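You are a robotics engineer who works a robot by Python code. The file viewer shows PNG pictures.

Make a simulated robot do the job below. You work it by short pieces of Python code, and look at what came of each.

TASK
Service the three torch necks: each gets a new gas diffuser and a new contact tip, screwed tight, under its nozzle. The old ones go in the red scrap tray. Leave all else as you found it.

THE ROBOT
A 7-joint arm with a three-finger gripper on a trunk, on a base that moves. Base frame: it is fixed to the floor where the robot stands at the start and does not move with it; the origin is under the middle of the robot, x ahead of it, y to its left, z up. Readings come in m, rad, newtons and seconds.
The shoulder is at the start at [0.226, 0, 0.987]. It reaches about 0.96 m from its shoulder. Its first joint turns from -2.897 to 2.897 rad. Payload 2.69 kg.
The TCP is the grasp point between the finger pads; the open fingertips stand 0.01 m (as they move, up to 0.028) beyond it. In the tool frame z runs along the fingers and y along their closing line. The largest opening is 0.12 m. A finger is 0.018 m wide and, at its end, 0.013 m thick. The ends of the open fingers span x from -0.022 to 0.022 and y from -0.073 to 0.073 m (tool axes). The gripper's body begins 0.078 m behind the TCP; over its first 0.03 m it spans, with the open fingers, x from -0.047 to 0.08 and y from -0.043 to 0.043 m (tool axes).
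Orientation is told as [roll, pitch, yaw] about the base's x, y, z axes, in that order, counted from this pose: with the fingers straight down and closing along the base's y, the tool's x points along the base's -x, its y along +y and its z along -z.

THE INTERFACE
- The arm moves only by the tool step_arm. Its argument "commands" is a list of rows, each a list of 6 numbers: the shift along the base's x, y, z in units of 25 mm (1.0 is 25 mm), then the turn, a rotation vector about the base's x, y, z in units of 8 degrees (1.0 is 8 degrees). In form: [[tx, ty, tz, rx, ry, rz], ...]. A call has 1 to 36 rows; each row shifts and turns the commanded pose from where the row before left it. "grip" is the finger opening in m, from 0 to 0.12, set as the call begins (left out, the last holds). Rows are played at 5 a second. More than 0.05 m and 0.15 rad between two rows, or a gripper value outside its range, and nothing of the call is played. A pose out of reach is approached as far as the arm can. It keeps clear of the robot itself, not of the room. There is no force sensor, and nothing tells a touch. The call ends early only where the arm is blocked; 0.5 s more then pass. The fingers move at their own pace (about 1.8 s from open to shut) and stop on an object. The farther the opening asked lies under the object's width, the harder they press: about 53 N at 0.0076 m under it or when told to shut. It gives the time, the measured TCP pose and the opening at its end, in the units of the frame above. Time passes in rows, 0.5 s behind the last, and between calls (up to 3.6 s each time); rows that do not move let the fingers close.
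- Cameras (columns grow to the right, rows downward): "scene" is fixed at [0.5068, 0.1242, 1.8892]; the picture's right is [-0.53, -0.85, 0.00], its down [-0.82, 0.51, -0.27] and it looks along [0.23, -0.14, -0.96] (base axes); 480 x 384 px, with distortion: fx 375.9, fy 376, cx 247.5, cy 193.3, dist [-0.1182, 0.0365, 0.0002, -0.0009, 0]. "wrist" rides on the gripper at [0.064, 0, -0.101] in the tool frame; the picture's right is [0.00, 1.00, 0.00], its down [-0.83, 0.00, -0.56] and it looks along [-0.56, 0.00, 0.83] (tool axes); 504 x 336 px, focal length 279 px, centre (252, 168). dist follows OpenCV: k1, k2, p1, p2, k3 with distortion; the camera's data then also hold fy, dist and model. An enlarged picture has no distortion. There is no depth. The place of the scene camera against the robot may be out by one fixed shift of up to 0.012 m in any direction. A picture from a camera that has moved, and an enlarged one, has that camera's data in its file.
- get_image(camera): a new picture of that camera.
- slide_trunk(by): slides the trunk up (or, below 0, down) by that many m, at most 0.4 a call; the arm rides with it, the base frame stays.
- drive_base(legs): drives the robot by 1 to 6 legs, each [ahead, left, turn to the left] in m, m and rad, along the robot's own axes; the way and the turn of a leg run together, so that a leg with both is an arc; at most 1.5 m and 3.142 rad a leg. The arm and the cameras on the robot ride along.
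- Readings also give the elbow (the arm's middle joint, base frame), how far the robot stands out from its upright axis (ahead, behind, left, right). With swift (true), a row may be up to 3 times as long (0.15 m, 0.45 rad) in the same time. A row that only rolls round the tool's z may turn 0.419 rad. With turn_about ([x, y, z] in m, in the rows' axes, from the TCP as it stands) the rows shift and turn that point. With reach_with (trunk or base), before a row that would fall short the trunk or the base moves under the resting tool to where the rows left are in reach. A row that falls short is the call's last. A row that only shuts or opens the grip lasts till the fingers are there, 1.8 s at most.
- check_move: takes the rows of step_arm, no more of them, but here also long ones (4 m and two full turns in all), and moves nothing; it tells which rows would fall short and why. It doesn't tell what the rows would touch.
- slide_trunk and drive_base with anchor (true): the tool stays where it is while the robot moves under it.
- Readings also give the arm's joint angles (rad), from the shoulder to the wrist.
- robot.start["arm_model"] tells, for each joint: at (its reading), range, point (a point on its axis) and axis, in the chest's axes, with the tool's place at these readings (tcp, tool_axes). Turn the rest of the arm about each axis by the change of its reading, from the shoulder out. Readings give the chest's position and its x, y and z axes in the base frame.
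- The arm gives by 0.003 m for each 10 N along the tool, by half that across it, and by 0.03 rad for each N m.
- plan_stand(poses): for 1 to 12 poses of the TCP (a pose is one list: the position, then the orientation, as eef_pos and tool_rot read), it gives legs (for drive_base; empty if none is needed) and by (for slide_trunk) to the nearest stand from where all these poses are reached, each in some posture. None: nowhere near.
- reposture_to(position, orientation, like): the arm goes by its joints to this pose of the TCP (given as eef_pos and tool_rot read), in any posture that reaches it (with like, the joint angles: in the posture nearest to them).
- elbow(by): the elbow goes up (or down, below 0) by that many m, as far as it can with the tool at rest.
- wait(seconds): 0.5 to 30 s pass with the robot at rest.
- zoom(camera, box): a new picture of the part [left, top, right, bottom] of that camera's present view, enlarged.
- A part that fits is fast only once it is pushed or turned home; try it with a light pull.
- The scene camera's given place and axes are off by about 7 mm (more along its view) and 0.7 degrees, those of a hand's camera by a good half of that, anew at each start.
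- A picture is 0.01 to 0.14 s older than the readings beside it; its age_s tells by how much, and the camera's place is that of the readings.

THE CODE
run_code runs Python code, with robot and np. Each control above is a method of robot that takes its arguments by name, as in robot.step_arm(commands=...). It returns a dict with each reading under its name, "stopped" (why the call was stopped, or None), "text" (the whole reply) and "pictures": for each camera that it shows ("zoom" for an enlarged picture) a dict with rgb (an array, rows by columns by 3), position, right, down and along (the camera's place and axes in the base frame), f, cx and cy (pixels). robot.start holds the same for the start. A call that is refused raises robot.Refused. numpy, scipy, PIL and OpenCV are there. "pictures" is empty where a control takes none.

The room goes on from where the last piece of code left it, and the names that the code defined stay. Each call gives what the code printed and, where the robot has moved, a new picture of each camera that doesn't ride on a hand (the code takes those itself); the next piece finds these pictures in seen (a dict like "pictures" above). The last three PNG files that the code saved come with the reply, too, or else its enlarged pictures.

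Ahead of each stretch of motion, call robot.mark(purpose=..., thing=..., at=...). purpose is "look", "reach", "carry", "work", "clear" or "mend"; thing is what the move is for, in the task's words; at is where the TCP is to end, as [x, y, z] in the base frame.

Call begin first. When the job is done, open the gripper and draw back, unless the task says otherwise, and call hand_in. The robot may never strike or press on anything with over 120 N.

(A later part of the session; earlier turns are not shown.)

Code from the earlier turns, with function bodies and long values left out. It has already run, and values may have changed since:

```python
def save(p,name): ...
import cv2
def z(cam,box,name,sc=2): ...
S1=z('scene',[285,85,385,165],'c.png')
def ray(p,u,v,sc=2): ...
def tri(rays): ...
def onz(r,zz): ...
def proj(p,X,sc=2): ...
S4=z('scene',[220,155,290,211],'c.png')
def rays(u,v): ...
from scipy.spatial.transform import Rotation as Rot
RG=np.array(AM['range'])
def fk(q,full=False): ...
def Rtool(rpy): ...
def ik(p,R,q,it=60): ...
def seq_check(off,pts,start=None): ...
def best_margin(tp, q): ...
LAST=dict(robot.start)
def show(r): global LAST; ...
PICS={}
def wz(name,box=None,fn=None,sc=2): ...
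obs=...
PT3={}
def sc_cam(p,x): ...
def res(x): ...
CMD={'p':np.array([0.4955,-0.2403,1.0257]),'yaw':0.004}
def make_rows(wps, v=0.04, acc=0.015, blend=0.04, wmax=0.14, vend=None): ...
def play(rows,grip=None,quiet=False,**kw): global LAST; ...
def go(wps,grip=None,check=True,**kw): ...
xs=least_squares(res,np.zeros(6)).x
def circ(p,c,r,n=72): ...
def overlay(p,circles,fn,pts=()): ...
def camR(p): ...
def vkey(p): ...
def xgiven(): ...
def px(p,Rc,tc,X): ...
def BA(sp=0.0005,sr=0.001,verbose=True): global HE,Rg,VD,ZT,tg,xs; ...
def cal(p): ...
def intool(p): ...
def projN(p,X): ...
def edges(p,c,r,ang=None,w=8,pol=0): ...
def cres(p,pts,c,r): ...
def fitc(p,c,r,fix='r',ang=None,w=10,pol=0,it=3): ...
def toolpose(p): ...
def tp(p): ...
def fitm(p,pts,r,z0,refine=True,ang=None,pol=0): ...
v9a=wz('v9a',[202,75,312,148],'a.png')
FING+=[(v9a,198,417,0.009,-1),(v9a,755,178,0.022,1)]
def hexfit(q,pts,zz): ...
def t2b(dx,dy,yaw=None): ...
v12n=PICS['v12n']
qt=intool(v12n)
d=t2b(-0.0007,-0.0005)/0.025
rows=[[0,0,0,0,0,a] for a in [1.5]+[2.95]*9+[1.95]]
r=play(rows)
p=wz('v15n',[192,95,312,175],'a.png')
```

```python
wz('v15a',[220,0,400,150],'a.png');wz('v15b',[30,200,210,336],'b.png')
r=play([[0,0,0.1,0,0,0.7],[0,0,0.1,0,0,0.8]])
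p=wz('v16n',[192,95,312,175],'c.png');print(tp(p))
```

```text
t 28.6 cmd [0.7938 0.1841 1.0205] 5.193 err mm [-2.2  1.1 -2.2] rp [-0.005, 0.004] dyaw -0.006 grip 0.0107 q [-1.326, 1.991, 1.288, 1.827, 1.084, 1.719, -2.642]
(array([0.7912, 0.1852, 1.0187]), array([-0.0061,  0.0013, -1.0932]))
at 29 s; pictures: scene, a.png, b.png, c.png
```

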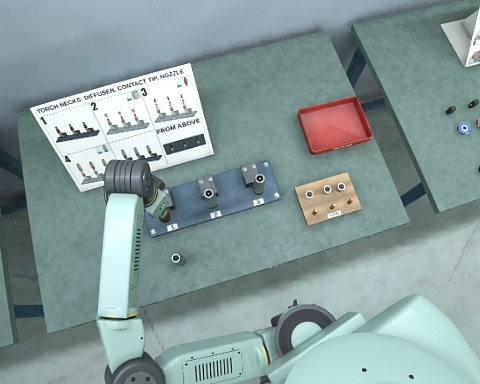

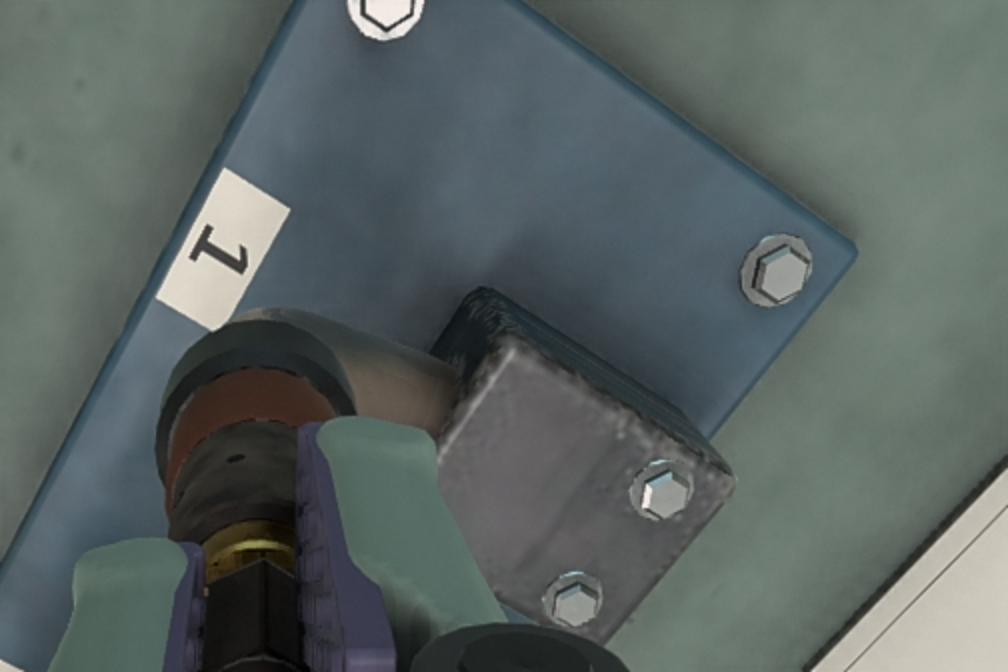

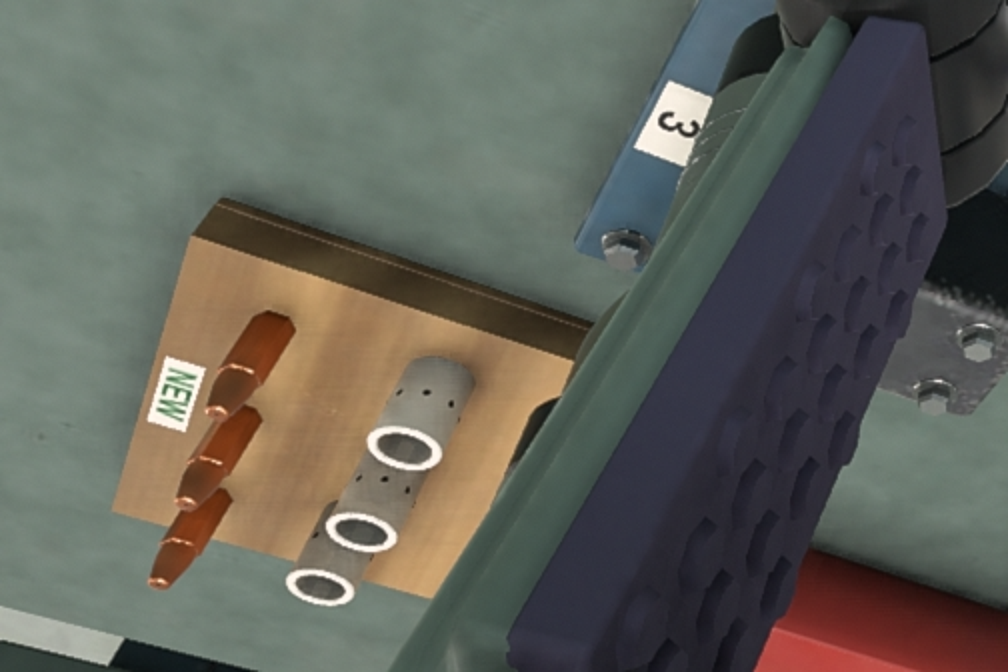

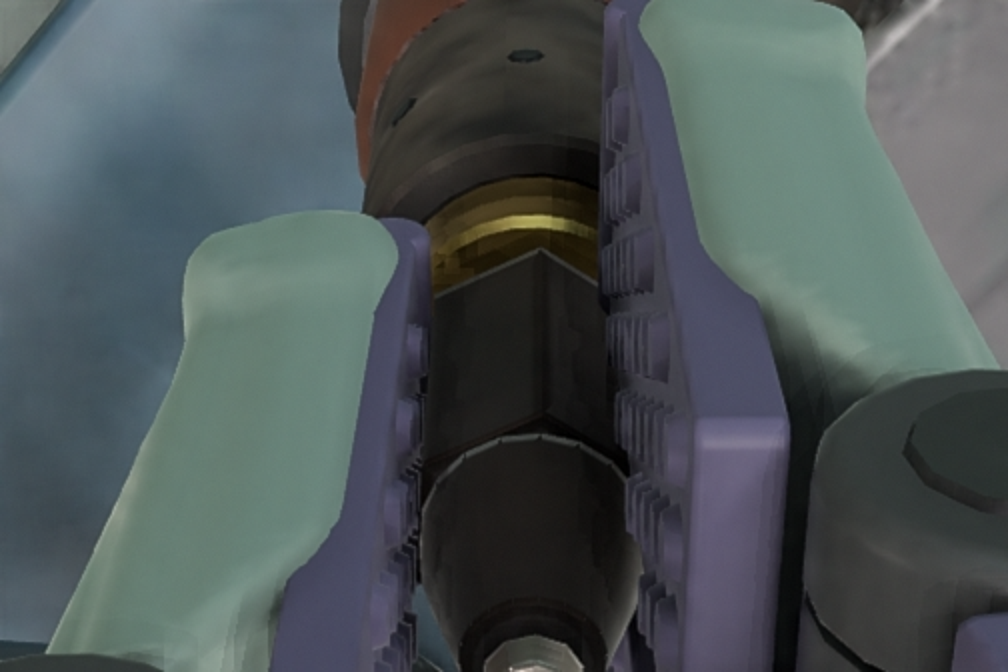

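```python
v15a,v15b=PICS['v15a'],PICS['v15b']
obs['l1a'].append((v15a,155,297));obs['l1b'].append((v15a,225,167));obs['l1c'].append((v15a,291,209))
obs['b1r'].append((v15a,786,273));obs['k1a'].append((v15a,576,607));obs['k1b'].append((v15a,665,496))
obs['tC'].append((v15b,217,412));obs['tB'].append((v15b,186,504));obs['tA'].append((v15b,159,584))
obs['dC'].append((v15b,404,448));obs['dB'].append((v15b,361,532));obs['dA'].append((v15b,320,587))
obs['c4'].append((v15b,191,236));obs['c1'].append((v15b,111,511));obs['l3b'].append((v15b,668,81));obs['l3a'].append((v15b,633,148))
FING[:]=[f for f in FING if f[0] is not v9a]
s=BA()
for k in('n1','n2','dA','dB','dC','tA','tB','tC','c1','c4'):print(k,PT3[k])
def roll_rows(deg,dz=0.0,first=1.0,last=1.0):
    # eased pure roll; the lift goes into the slow first row
    sg=np.sign(deg);tot=abs(deg)/8-first-last;n=int(np.ceil(tot/2.98))
    return [[0,0,dz/0.025,0,0,sg*first]]+[[0,0,0,0,0,sg*tot/n]]*n+[[0,0,0,0,0,sg*last]]
Z0=[[0,0,0,0,0,0]]
r=play(Z0+roll_rows(-300,dz=-0.003),grip=0.024)
p=wz('v17n',[192,95,312,175],'a.png');print(tp(p))
```

```text
cost 43.91805844804235 202 HE [-0.0002 -0.0033  0.0071  0.0031 -0.0028 -0.0002] sd [0.0003 0.0009 0.0013 0.0012 0.0015 0.0011] 
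cam in tool [ 0.0631 -0.0003 -0.0948] scene [-0.0056 -0.0109  0.0102 -0.0054 -0.0008  0.0031] zt {0.048: np.float64(0.026759915181848948), 0.055: np.float64(0.02560989064077238), 0.08: np.float64(0.02253337592471989), 0.12: np.float64(0.009252149343282053)}
(np.float64(0.2831), np.float64(-0.2923), np.float64(1.0833)) [ 0.5  0.1  0.1  0.  -0.6 -0.5]
(np.float64(0.4318), np.float64(-0.2411), np.float64(1.1288)) [-1.   0.  -0.2  0.7  0.8 -0. ]
(np.float64(0.5756), np.float64(0.0216), np.float64(1.191)) [ 0.6 -0.3  1.2 -1.3 -1.2  0.6]
(np.float64(0.626), np.float64(0.1958), np.float64(0.9654)) [ 0.1 -0.   0.2 -0.  -0.2 -0. ]
(np.float64(0.731), np.float64(0.168), np.float64(1.1732)) [-0.6 -0.1  0.1 -0.3  0.6  0. ]
(np.float64(0.7313), np.float64(0.1675), np.float64(1.0884)) [-0.   0.  -1.4  0.4  0.2 -0.8]
(np.float64(0.7327), np.float64(0.204), np.float64(1.156)) [ 0.2  0.2  0.2  0.1 -0.1  0.2]
(np.float64(0.7742), np.float64(0.2482), np.float64(1.1212)) [ 0.   0.1 -0.4  0.5  0.   0.5]
finger res [ 2.  2.  1. -2. -1.  0. -1. -3. -1.  4. -2.  2. -0. -1. -0. -1.  1. -1.  1. -1. -1.  0. -1. -0.  2.  2. -0. -2. -1.  3.  0. -2.  1. -2. -1. -1.  1.  3. -1.
  0.  1. -1.]
n1 [0.7934 0.1866 1.023 ]
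n2 [0.7608 0.0604 1.0235]
dA [ 0.6256 -0.2896  0.86  ]
dB [ 0.6404 -0.2499  0.8601]
dC [ 0.6551 -0.1966  0.86  ]
tA [ 0.5771 -0.2903  0.8661]
tB [ 0.5908 -0.2368  0.8662]
tC [ 0.6045 -0.1833  0.8662]
c1 [ 0.5405 -0.3118  0.8342]
c4 [ 0.5828 -0.1468  0.8345]
t 32.8 cmd [0.7938 0.1841 1.0175] -0.043 err mm [-1.3  0.2  1. ] rp [-0.004, 0.0] dyaw -0.002 grip 0.0243 q [-1.271, 1.843, 1.187, 1.829, 1.194, 1.852, 2.525]
(array([0.7936, 0.1837, 1.0174]), array([-0.002 , -0.0005, -0.0462]))
at 33 s; pictures: scene, a.png
```

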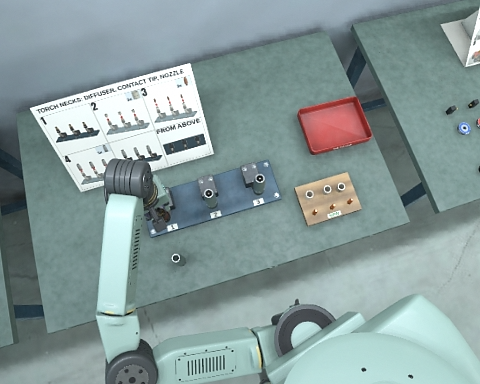

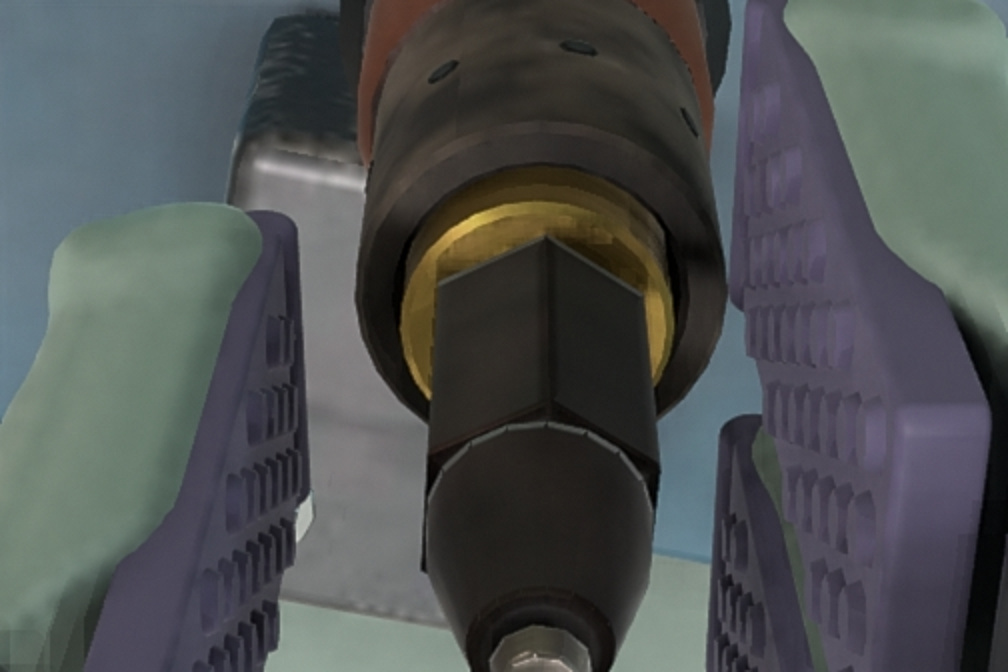

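```python
r=play([[0.01,0.05,0,0,0,0]]+Z0*2,grip=0.0)
r=play(roll_rows(300,dz=0.0035))
p=wz('v18n',[192,95,312,175],'a.png');print(tp(p))
```

```text
t 33.4 cmd [0.794  0.1853 1.0175] -0.043 err mm [-0.4 -0.1 -0.7] rp [-0.005, 0.0] dyaw -0.002 grip 0.0119 q [-1.271, 1.841, 1.187, 1.826, 1.194, 1.854, 2.529]
t 36.6 cmd [0.794  0.1853 1.021 ] 5.193 err mm [-3.3 -0.  -3.3] rp [-0.005, 0.002] dyaw 0.001 grip 0.0116 q [-1.33, 2.007, 1.297, 1.829, 1.073, 1.703, -2.641]
(array([0.7922, 0.1853, 1.019 ]), array([-0.0037,  0.0027, -1.0884]))
at 37 s; pictures: scene, a.png
```

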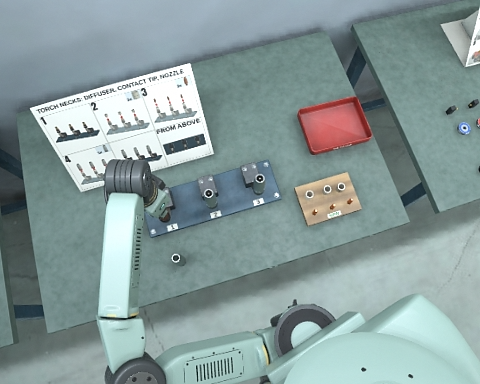

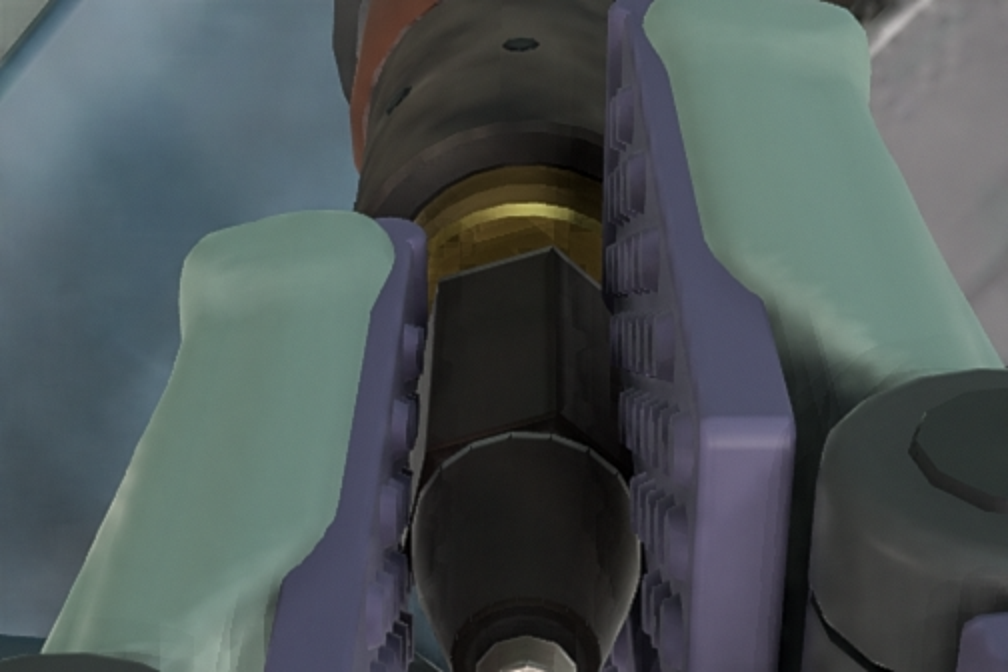

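```python
r=play(Z0+roll_rows(-312,dz=-0.002),grip=0.024)
p=wz('v19n',[192,95,312,175],'a.png');print(tp(p))
r=play(Z0*3,grip=0.0)
r=play(roll_rows(312,dz=0.004))
p=wz('v20n',[192,95,312,175],'b.png');print(tp(p))
```

```text
t 40.4 cmd [0.794  0.1853 1.019 ] -0.252 err mm [-0.6  1.9  1.3] rp [-0.004, -0.002] dyaw -0.001 grip 0.0241 q [-1.267, 1.829, 1.173, 1.824, 1.204, 1.871, 2.733]
(array([0.7931, 0.1859, 1.0187]), array([-0.0022, -0.0025, -0.2526]))
t 41.7 cmd [0.794  0.1853 1.019 ] -0.252 err mm [-1.4 -0.  -0.5] rp [-0.006, -0.002] dyaw -0.002 grip 0.0113 q [-1.267, 1.827, 1.173, 1.827, 1.203, 1.869, 2.731]
t 45.1 cmd [0.794  0.1853 1.023 ] 5.193 err mm [-3.4 -1.  -4.4] rp [-0.008, -0.002] dyaw 0.003 grip 0.011 q [-1.337, 2.026, 1.309, 1.827, 1.056, 1.688, -2.63]
(array([0.7914, 0.1849, 1.0206]), array([-0.0067,  0.0011, -1.0885]))
at 45 s; pictures: scene, a.png, b.png
```

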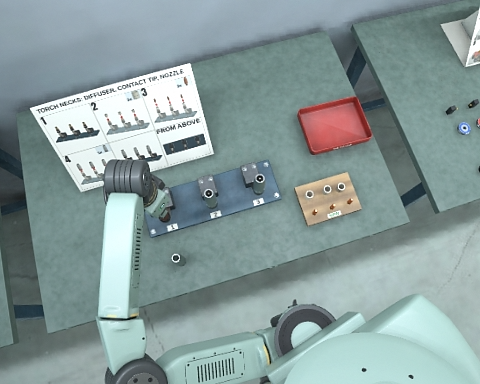

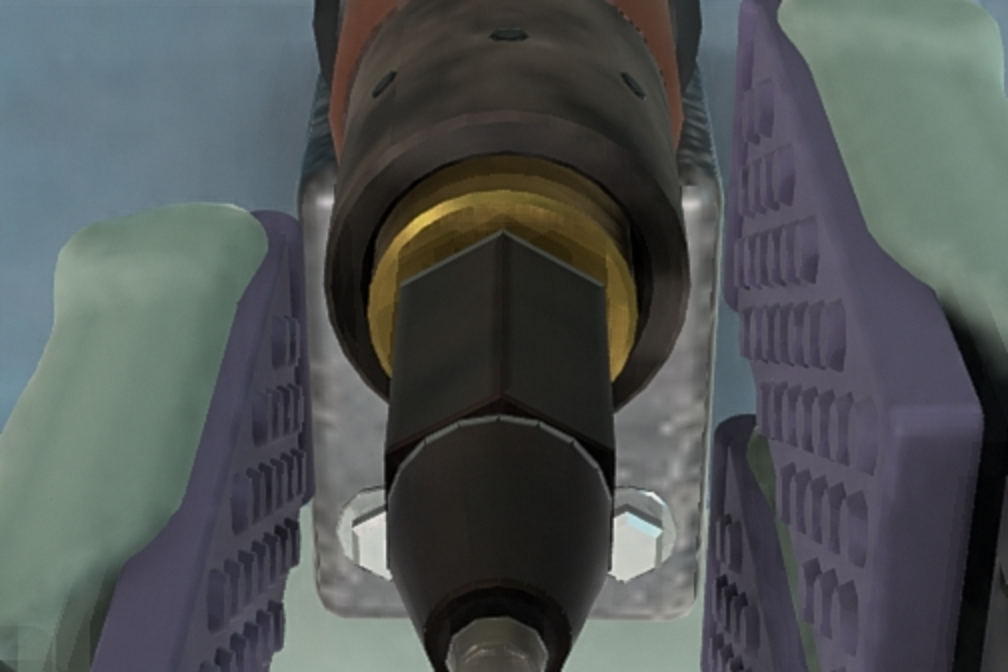

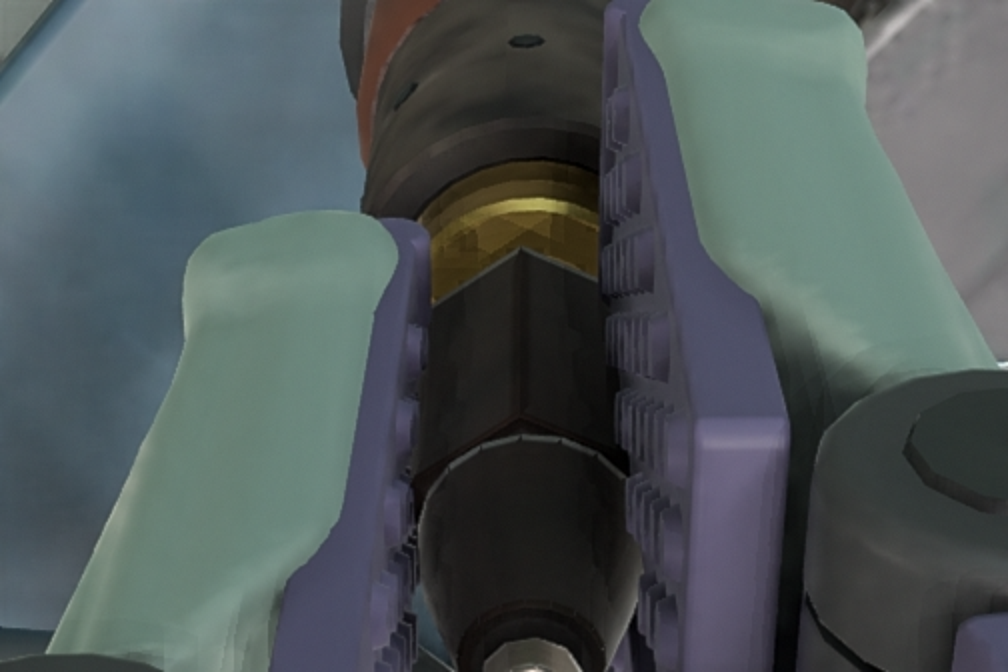

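```python
rows=Z0+roll_rows(-300,dz=-0.003);rows[1][0]=-0.04
r=play(rows,grip=0.024)
p=wz('v21n',[192,95,312,175],'a.png');print(tp(p))
r=play(Z0*3,grip=0.0)
r=play(roll_rows(300,dz=0.005))
p=wz('v22n',[192,95,312,175],'b.png');print(tp(p))
```

```text
t 48.8 cmd [0.793  0.1853 1.02  ] -0.043 err mm [-2.   1.6 -0.1] rp [0.0, 0.0] dyaw -0.004 grip 0.0244 q [-1.285, 1.861, 1.196, 1.833, 1.182, 1.84, 2.534]
(array([0.7913, 0.1849, 1.0202]), array([ 0.0004, -0.0025, -0.0463]))
t 50.3 cmd [0.793  0.1853 1.02  ] -0.043 err mm [-1.7 -0.6  0.5] rp [-0.002, 0.0] dyaw -0.004 grip 0.0111 q [-1.283, 1.859, 1.194, 1.834, 1.18, 1.838, 2.532]
t 53.6 cmd [0.793  0.1853 1.025 ] 5.193 err mm [-2.5  0.2 -4. ] rp [-0.007, -0.001] dyaw -0.002 grip 0.011 q [-1.328, 1.99, 1.278, 1.826, 1.082, 1.728, -2.646]
(array([0.7913, 0.1852, 1.0207]), array([-0.0053,  0.0004, -1.089 ]))
at 54 s; pictures: scene, a.png, b.png
```

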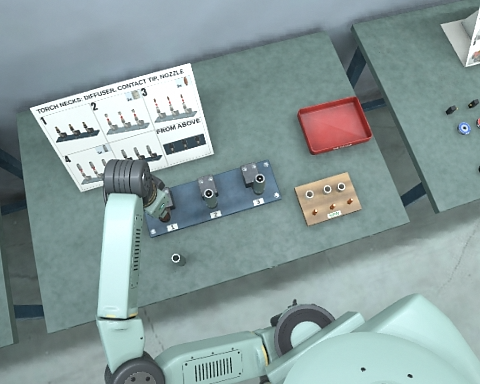

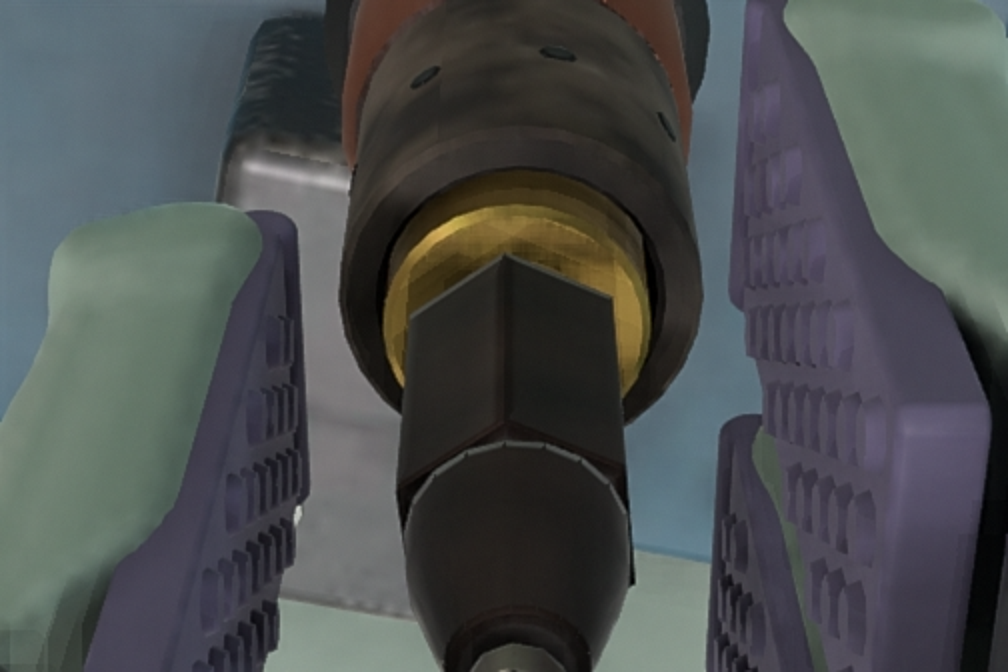

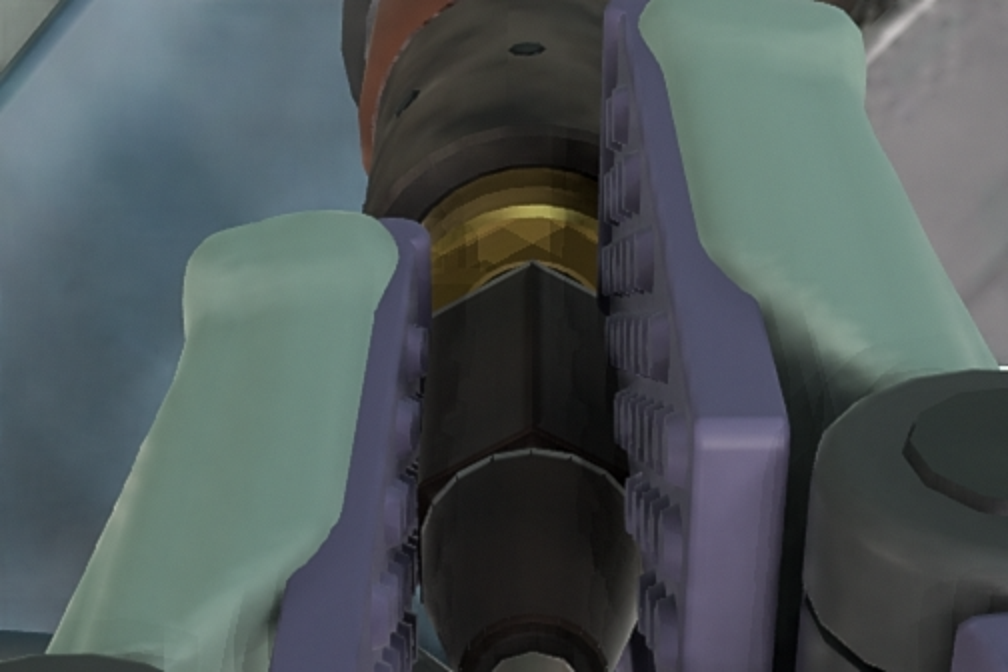

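```python
rows=Z0+roll_rows(-300,dz=-0.0035);rows[1][0]=0.05
r=play(rows,grip=0.024)
p=wz('v23n',[192,95,312,175],'a.png');print(tp(p))
r=play(Z0*3,grip=0.0)
r=play(roll_rows(300,dz=0.0045))
p=wz('v24n',[192,95,312,175],'b.png');print(tp(p))
```

```text
t 57.2 cmd [0.7943 0.1853 1.0215] -0.043 err mm [-1.8  1.1 -0.2] rp [-0.002, 0.0] dyaw -0.003 grip 0.0245 q [-1.292, 1.894, 1.215, 1.82, 1.155, 1.813, 2.552]
(array([0.7938, 0.187 , 1.0206]), array([-0.0009, -0.0002, -0.0454]))
t 58.8 cmd [0.7943 0.1853 1.0215] -0.043 err mm [-1.6  1.3  0.3] rp [-0.006, 0.002] dyaw -0.003 grip 0.0115 q [-1.292, 1.892, 1.215, 1.822, 1.154, 1.812, 2.552]
t 62.1 cmd [0.7943 0.1853 1.026 ] 5.193 err mm [-0.1  0.6  0.2] rp [0.001, 0.001] dyaw -0.001 grip 0.0109 q [-1.328, 2.021, 1.292, 1.81, 1.065, 1.71, -2.628]
(array([0.7951, 0.186 , 1.0258]), array([ 0.0013,  0.0036, -1.0914]))
at 62 s; pictures: scene, a.png, b.png
```

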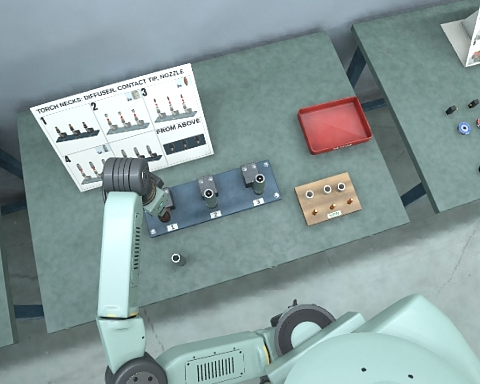

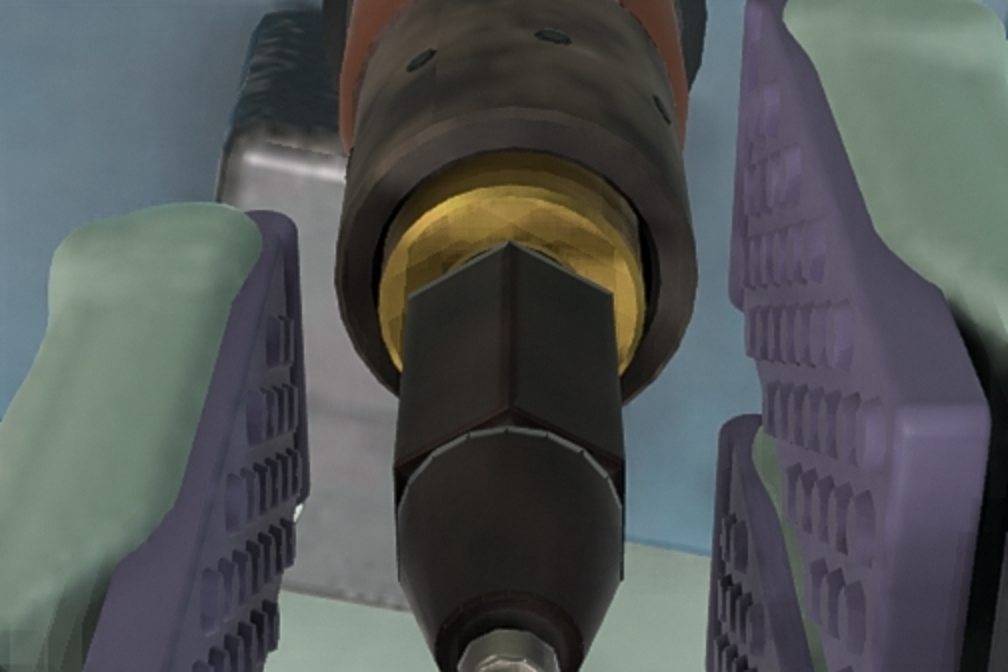

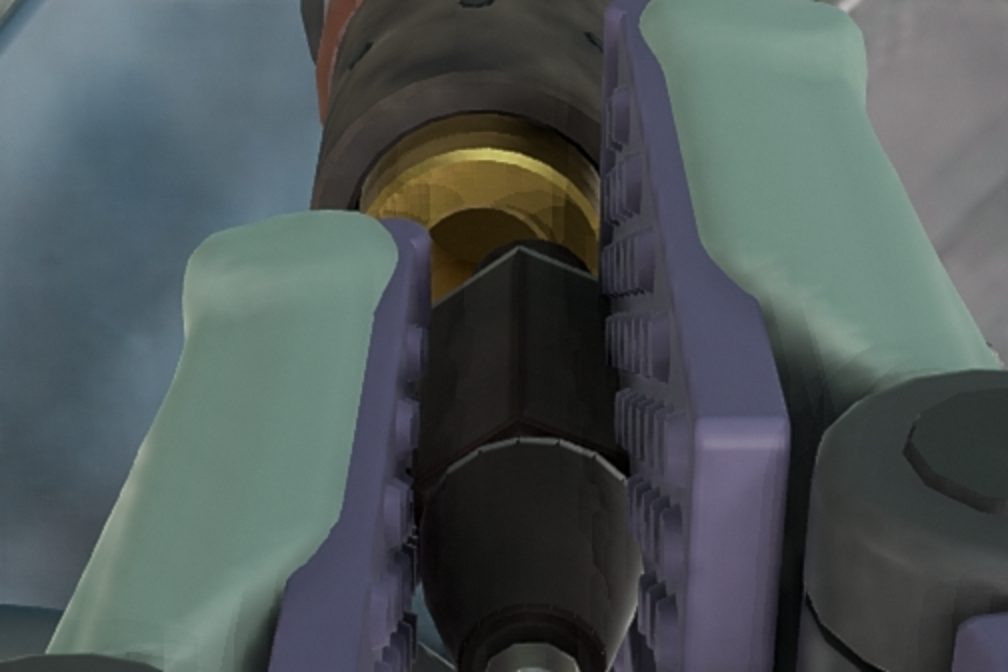

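```python
CH=np.array([0.2720,0.0501,1.0308]);RB=Rot.from_euler('z',0.004).as_matrix()
def simulate(rows,q,p,yaw,m=0.15,sub=4):
    q=np.array(q,float);p=np.array(p,float);out=[]
    lo=RG[:,0]+m;hi=RG[:,1]-m
    for row in rows:
        for s_ in range(sub):
            p=p+np.array(row[:3])*0.025/sub;yaw+=np.radians(row[5]*8)/sub
            tpos=RB.T@(p-CH);R=RB.T@Rtool([0,0,yaw])
            for k in range(3):
                pp,RR,pts,axs=fk(q,True)
                e=np.r_[tpos-pp,Rot.from_matrix(R@RR.T).as_rotvec()]
                J=np.vstack([np.cross(axs,pp-pts).T,axs.T])
                Jp=J.T@np.linalg.inv(J@J.T+1e-6*np.eye(6));dq=Jp@e
                g=np.clip(lo-q,0,None)-np.clip(q-hi,0,None)
                q=np.clip(q+dq+(np.eye(7)-Jp@J)@g*1.0,RG[:,0],RG[:,1])
        pp,RR,pts,axs=fk(q,True);out.append((q.copy(),(RB@pts.T).T+CH,p.copy()))
    return out
def segd(a,b,X):
    t=np.clip((X-a)@(b-a)/((b-a)@(b-a)),0,1);return np.linalg.norm(a+t*(b-a)-X)
NECK={1:np.array([0.7934,0.1866]),2:np.array([0.7608,0.0604]),3:onz(ray(sc_cam(S4,xs),546,321),1.0233)[:2]}
print(NECK)
def clearance(sim):
    best=(9,None)
    for q,pts,p in sim:
        for k,n in NECK.items():
            X=np.r_[n,1.023]
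            for a,b in ((2,3),(3,4),(4,5)):
                d=segd(pts[a],pts[b],X)
                if d<best[0]:best=(round(d,3),k,a,np.round(p,3))
    return best
# validation on past moves
sv=dict(CMD)
CMD.update(p=np.array([0.4955,-0.2403,1.0257]),yaw=0.004);rows=make_rows([[0.64,0.03,1.09,0.15]])
print(simulate(rows,[-0.084,1.963,1.042,2.196,0.939,1.726,0.871],CMD['p'],0.004)[-1][0],'real [-1.171, 1.936, 0.808, 2.175, 0.794, 1.904, 1.709]')
CMD.update(p=np.array([0.7938,0.1873,1.083]),yaw=0.3);rows=make_rows([[0.69,0.215,1.085,0.3],[0.688,0.215,0.872,0.3]])
print(simulate(rows,[-1.262,1.979,1.148,1.7,1.084,1.899,2.234],CMD['p'],0.3)[-1][0],'real [-1.628, 1.712, 1.401, 2.283, 1.353, 1.607, 2.175]')
CMD.update(sv)
TR=[onz(ray(sc_cam(S1,xs),*t),0.857) for t in [(130,248),(685,112),(830,497),(258,645)]];print(TR,np.mean(TR,0))
for yw in (3.4,4.0,4.4):
    rows=make_rows([[0.7943,0.1853,1.075,5.193],[0.79,-0.2,1.075,(5.193+2*yw)/3],[0.79,-0.37,0.98,yw],[0.79,-0.37,0.868,yw]])
    sim=simulate(rows,LAST['joint angles'],CMD['p'],CMD['yaw']);print(yw,len(rows),sim[-1][0],sim[-1][1][3],clearance(sim),robot.check_move(commands=rows[:36])['text'])
```

```text
{1: array([0.7934, 0.1866]), 2: array([0.7608, 0.0604]), 3: array([ 0.7283, -0.0659])}
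[-1.2088  1.9826  0.8219  2.1693  0.7773  1.865   1.7474] real [-1.171, 1.936, 0.808, 2.175, 0.794, 1.904, 1.709]
[-1.638   1.7322  1.4106  2.2812  1.3443  1.5853  2.1879] real [-1.628, 1.712, 1.401, 2.283, 1.353, 1.607, 2.175]
[array([ 0.8993, -0.3224,  0.857 ]), array([ 0.8442, -0.5105,  0.857 ]), array([ 0.7053, -0.4674,  0.857 ]), array([ 0.7597, -0.2789,  0.857 ])] [ 0.8021 -0.3948  0.857 ]
3.4 20 [ 0.0892  1.7213  1.5606  1.3944  1.4243  1.6071 -1.7414] [ 0.7236 -0.0149  1.0852] (np.float64(0.067), 3, 3, array([ 0.79 , -0.37 ,  0.868])) every row is in reach
4.0 20 [ 0.0894  1.7396  1.5824  1.3942  1.4026  1.5891 -2.3385] [ 0.7226 -0.0149  1.0909] (np.float64(0.072), 3, 3, array([ 0.79 , -0.37 ,  0.868])) every row is in reach
4.4 20 [ 0.0899  1.7601  1.6071  1.3941  1.378   1.5689 -2.7347] [ 0.7215 -0.015   1.0973] (np.float64(0.078), 3, 3, array([ 0.79 , -0.37 ,  0.868])) every row is in reach
at 62 s; pictures: scene
```

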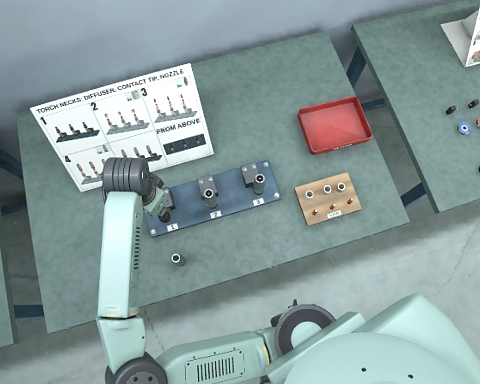

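```python
def trial(wps,q=None,**kw):
    rows=make_rows(wps,**kw);sim=simulate(rows,LAST['joint angles'] if q is None else q,CMD['p'],CMD['yaw'])
    print(len(rows),np.round(sim[-1][0],2),'elbow',np.round(sim[-1][1][3],3),'clear',clearance(sim));return sim
for tx,ty,tz in [(0.765,-0.345,0.875),(0.76,-0.42,0.875),(0.83,-0.35,0.875),(0.81,-0.43,0.875)]:
  for yw in (4.3,):
    print(tx,ty,tz,yw);trial([[0.7943,0.1853,1.075,5.193],[0.79,-0.16,1.075,yw],[tx,ty,0.98,yw],[tx,ty,tz,yw]])
    trial([[0.7943,0.1853,1.075,5.193],[0.79,-0.16,1.075,yw],[tx,ty,1.075,yw],[tx,ty,tz,yw]])
print('block')
for tx,ty,tz in [(0.655,-0.197,0.865),(0.577,-0.29,0.865)]:
    trial([[0.7943,0.1853,1.075,5.193],[0.66,-0.1,1.075,3.5],[tx,ty,0.98,3.5],[tx,ty,tz,3.5]])
```

```text
0.765 -0.345 0.875 4.3
19 [ 0.01  1.81  1.61  1.55  1.33  1.54 -2.7 ] elbow [0.722 0.014 1.115] clear (np.float64(0.096), 3, 3, array([ 0.765, -0.345,  0.875]))
21 [ 0.01  1.77  1.57  1.55  1.37  1.57 -2.71] elbow [0.725 0.014 1.102] clear (np.float64(0.087), 3, 3, array([ 0.765, -0.345,  0.875]))
0.76 -0.42 0.875 4.3
21 [ 0.23  1.79  1.65  1.3   1.34  1.56 -2.68] elbow [ 0.707 -0.062  1.107] clear (np.float64(0.087), 3, 3, array([ 0.76 , -0.42 ,  0.875]))
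23 [ 0.23  1.77  1.62  1.3   1.36  1.58 -2.68] elbow [ 0.708 -0.062  1.101] clear (np.float64(0.081), 3, 3, array([ 0.76 , -0.42 ,  0.875]))
0.83 -0.35 0.875 4.3
20 [ 0.06  1.77  1.62  1.31  1.36  1.57 -2.52] elbow [ 0.722 -0.005  1.102] clear (np.float64(0.086), 3, 3, array([ 0.83 , -0.35 ,  0.875]))
21 [ 0.06  1.77  1.62  1.31  1.37  1.58 -2.52] elbow [ 0.723 -0.005  1.101] clear (np.float64(0.085), 3, 3, array([ 0.83 , -0.35 ,  0.875]))
0.81 -0.43 0.875 4.3
21 [ 0.3   1.76  1.65  1.07  1.36  1.59 -2.52] elbow [ 0.701 -0.086  1.096] clear (np.float64(0.081), 3, 3, array([ 0.81 , -0.43 ,  0.875]))
23 [ 0.3   1.78  1.68  1.07  1.33  1.57 -2.51] elbow [ 0.7   -0.086  1.101] clear (np.float64(0.086), 3, 3, array([ 0.81 , -0.43 ,  0.875]))
block
21 [-0.42  1.87  1.51  2.22  1.3   1.44 -2.15] elbow [0.7   0.16  1.138] clear (np.float64(0.105), 3, 4, array([ 0.655, -0.197,  0.865]))
23 [-0.07  1.91  1.55  2.15  1.28  1.41 -2.41] elbow [0.713 0.041 1.15 ] clear (np.float64(0.124), 3, 3, array([ 0.577, -0.29 ,  0.865]))
at 62 s; pictures: none, as the robot has not moved
```

```python
robot.mark(purpose='carry',thing='old contact tip of torch neck 1',at=[0.785,-0.345,0.875])
wps=[[0.7943,0.1853,1.078,5.193],[0.79,-0.16,1.078,4.3],[0.785,-0.345,0.98,4.3],[0.785,-0.345,0.935,4.3]]
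trial(wps,blend=[0.025,0.06,0.03])
r=go(wps,blend=[0.025,0.06,0.03]);print(r['elbow'])
wz('v25',None,'a.png')
z('scene',[140,140,300,268],'b.png')
```

```text
18 [ 0.02  1.87  1.55  1.44  1.28  1.63 -2.63] elbow [0.715 0.008 1.138] clear (np.float64(0.125), 3, 3, array([ 0.785, -0.345,  0.935]))
t 66.0 cmd [ 0.785 -0.345  0.935] 4.3 err mm [-0.5 -0.8  0.5] rp [-0.002, -0.002] dyaw -0.001 grip 0.0109 q [0.021, 1.902, 1.583, 1.442, 1.237, 1.6, -2.62]
[0.7125, 0.0097, 1.1477]
at 66 s; pictures: scene, a.png, b.png
```

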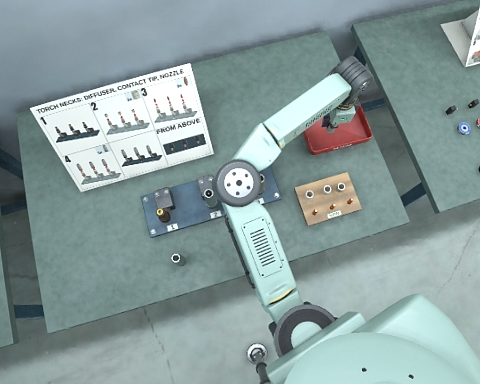

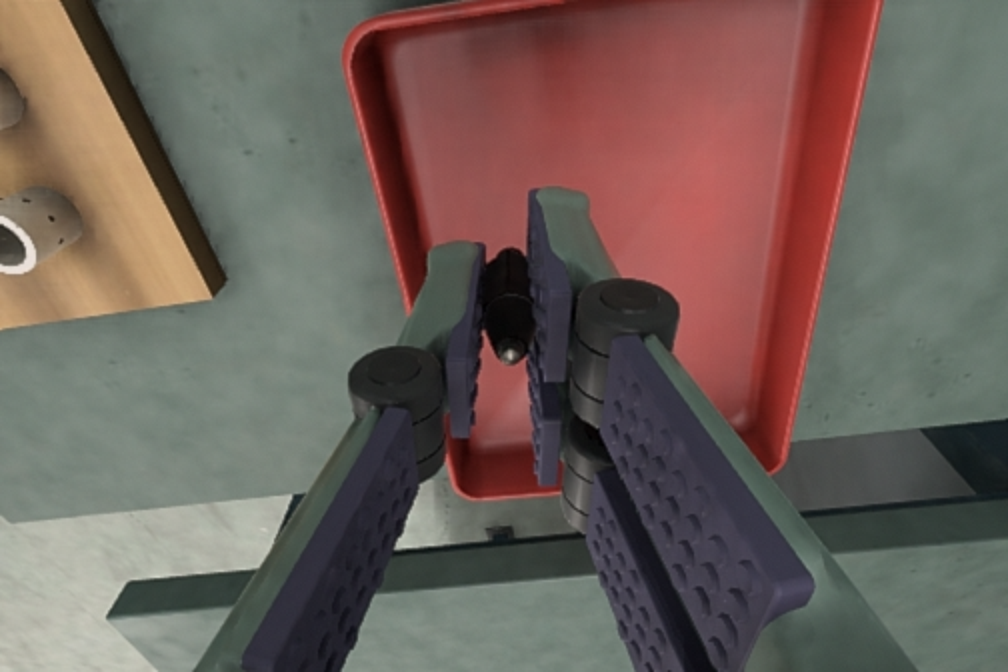

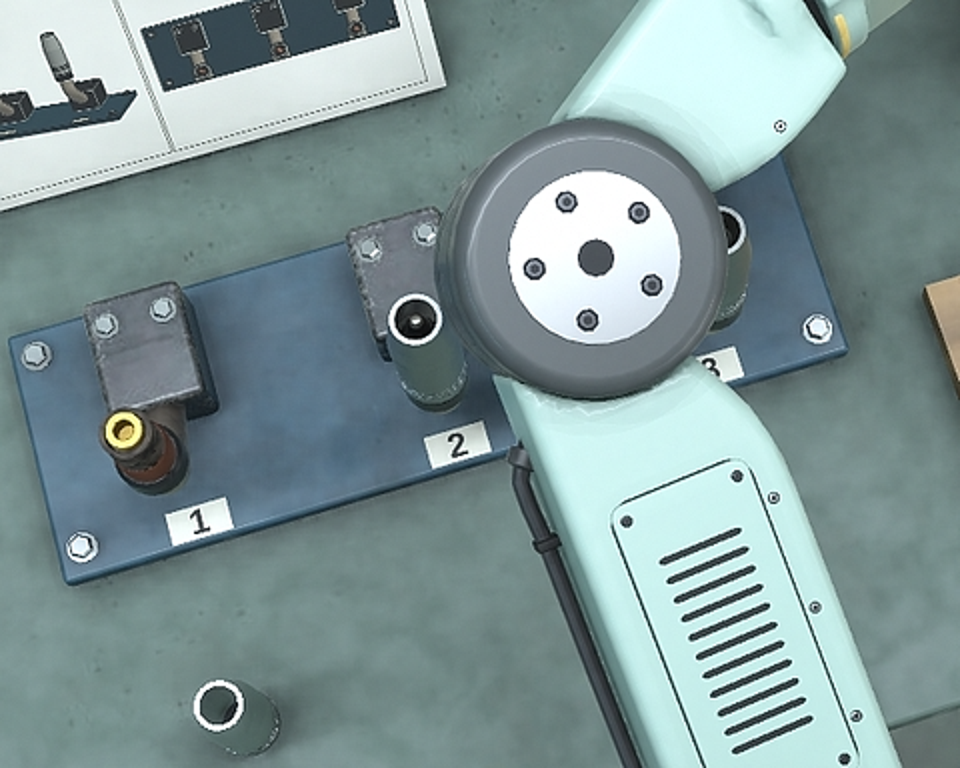

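```python
r=go([[0.785,-0.345,0.868,4.3]],v=0.03,acc=0.012);print(r['elbow'])
robot.mark(purpose='clear',thing='old contact tip of torch neck 1',at=[0.785,-0.345,0.868])
r=play(Z0,grip=0.038)
wz('v26',None,'a.png')
robot.mark(purpose='reach',thing='old gas diffuser of torch neck 1',at=[0.7943,0.186,1.022])
wps=[[0.785,-0.345,0.98,4.3],[0.79,-0.17,1.072,4.3],[0.7943,0.186,1.072,4.3],[0.7943,0.186,1.022,4.3]]
trial(wps,blend=[0.04,0.06,0.03])
r=go(wps,blend=[0.04,0.06,0.03])
p=wz('v27n',[192,70,312,150],'b.png');print(tp(p))
```

```text
t 67.1 cmd [ 0.785 -0.345  0.868] 4.3 err mm [-1.9  0.5  1.3] rp [-0.002, -0.002] dyaw -0.001 grip 0.0109 q [0.016, 1.827, 1.658, 1.499, 1.306, 1.504, -2.648]
[0.7228, 0.0128, 1.122]
t 68.1 cmd [ 0.785 -0.345  0.868] 4.3 err mm [-1.9  0.5  1.5] rp [-0.002, -0.002] dyaw -0.001 grip 0.0386 q [0.016, 1.827, 1.658, 1.499, 1.306, 1.504, -2.648]
20 [-1.29  1.91  1.23  1.82  1.15  1.8  -1.79] elbow [0.495 0.365 1.161] clear (np.float64(0.106), 3, 3, array([ 0.785, -0.345,  0.882]))
t 72.5 cmd [0.7943 0.186  1.022 ] 4.3 err mm [ 0.4 -0.2 -1.6] rp [-0.002, -0.002] dyaw -0.001 grip 0.0386 q [-1.274, 1.868, 1.203, 1.813, 1.178, 1.841, -1.803]
(array([0.7962, 0.1882, 1.0203]), array([-0.0019, -0.0008, -1.9829]))
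at 73 s; pictures: scene, a.png, b.png
```

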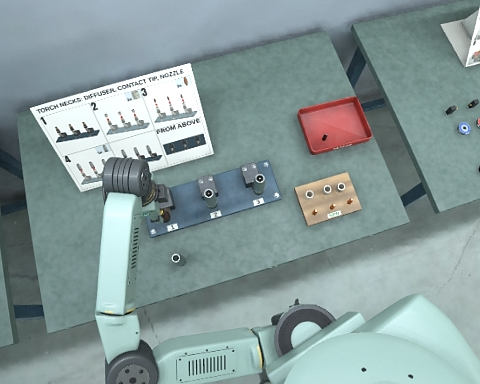

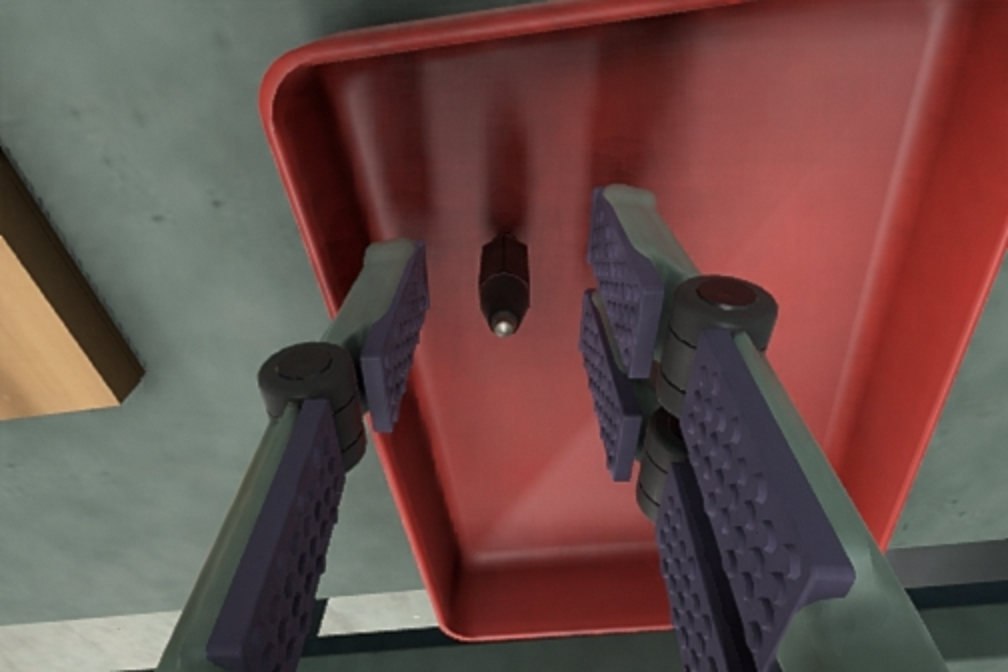

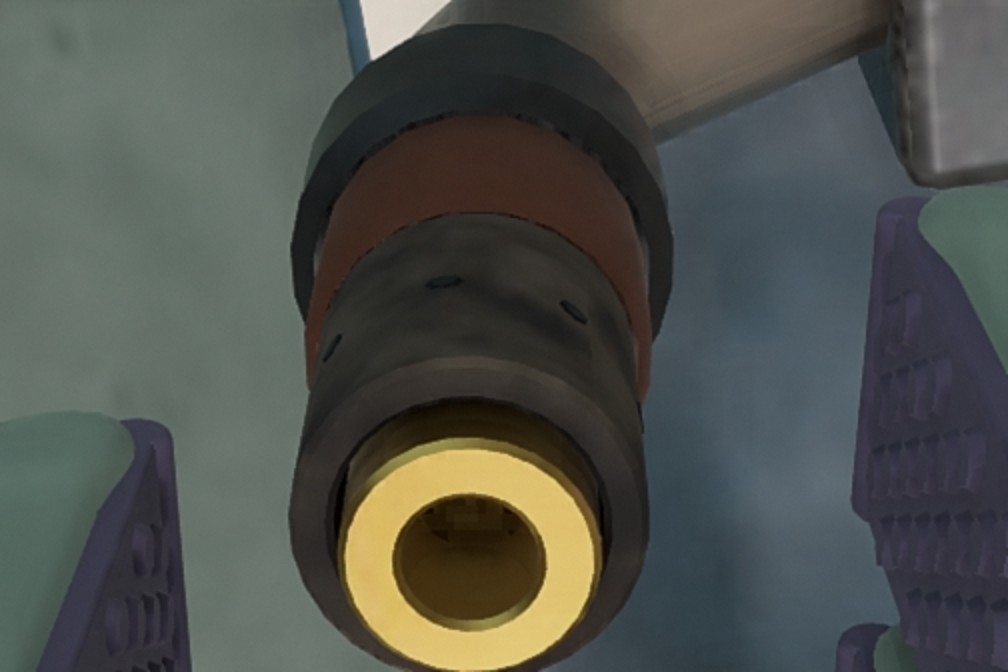

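```python
p=wz('v27m',[192,100,312,180],'a.png')
q=cal(p);qt=intool(p)
v27n=PICS['v27n']
hole=[(393,560),(547,560),(470,492),(470,631)];flat=[(344,560),(595,560),(470,448)]
for nm,pts,r0 in(('hole',hole,0.0047),('flat',flat,0.0077)):
    c0=onz(ray(cal(v27n),470,560),0.9862);c0=c0
    r0=np.mean([np.linalg.norm(onz(ray(cal(v27n),*u),0.9862)-c0) for u in pts])
    print(nm,fitc(q,c0,r0,'z',w=6,pol=1 if nm=='hole' else -1))
print('diff',fitc(q,np.r_[c0[:2],0.9815],0.0114,'z',w=8))
print(tp(p))
```

```text
hole (array([0.7923, 0.1862, 0.9862]), np.float64(0.004742279714160543), 0.002)
flat (array([0.7923, 0.1862, 0.9862]), np.float64(0.00764211808883762), 0.005)
diff (array([0.7922, 0.1864, 0.9815]), np.float64(0.011372982755669796), 0.03)
(array([0.7962, 0.1882, 1.0203]), array([-0.0019, -0.0008, -1.9829]))
at 73 s; pictures: a.png
```

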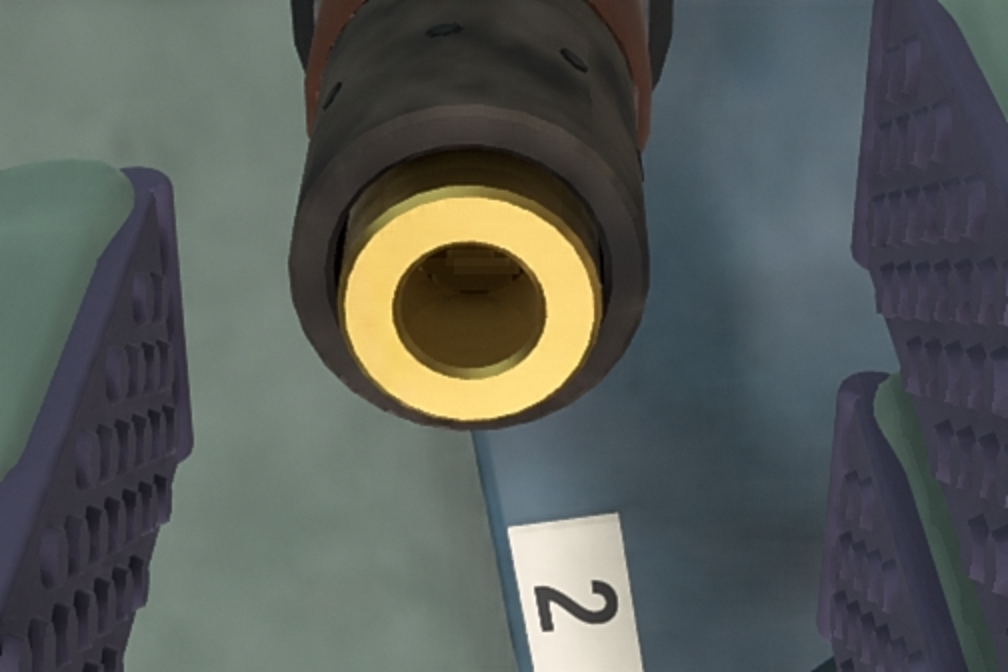

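```python
xy=CMD['p'][:2]+np.array([-0.0036,-0.0019])
robot.mark(purpose='reach',thing='old gas diffuser of torch neck 1',at=[xy[0],xy[1],0.9895])
r=go([[xy[0],xy[1],1.012,4.3],[xy[0],xy[1],0.9895,4.3]],v=0.012,acc=0.006)
p=wz('v28n',[192,110,312,190],'a.png');print(tp(p))
RF=0.00764;RH=0.00474
def holder(p,zguess=None,xy=(0,0),w=20):
    qt=intool(p);z0=toolpose(p)[0][2]-0.9862 if zguess is None else zguess
    # bright brass face
    im=p['rgb'].astype(int);m=((im[...,0]>150)&(im[...,1]>120)&(im[...,0]-im[...,2]>50)).astype(np.uint8)
    n,lab,st,ce=cv2.connectedComponentsWithStats(m)
    if n>1:
        i=1+st[1:,4].argmax();x,y,ww,hh,ar=st[i];c0=onz(ray(qt,2*x+ww,2*y+hh),z0)
    else: c0=np.r_[xy,z0]
    a=fitc(qt,c0,RF,'r',w=w,pol=-1);b=fitc(qt,a[0],RH,'xy',w=8,pol=1)
    return a,b
print(holder(p),holder(PICS['v27m']))
```

```text
t 73.9 cmd [0.7907 0.1841 0.9895] 4.3 err mm [-0.5 -0.5  1.6] rp [-0.003, 0.001] dyaw 0.0 grip 0.0386 q [-1.311, 1.878, 1.272, 1.883, 1.18, 1.747, -1.806]
(array([0.7909, 0.1846, 0.9903]), array([-0.0016,  0.0002, -1.984 ]))
((array([0.0007, 0.001 , 0.0035]), 0.00764, 0.02), (array([0.0007, 0.001 , 0.0035]), 0.00474, 0.001)) ((array([-0.0034, -0.0027,  0.0341]), 0.00764, 0.003), (array([-0.0034, -0.0027,  0.0341]), 0.00474, 0.001))
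at 74 s; pictures: scene, a.png
```

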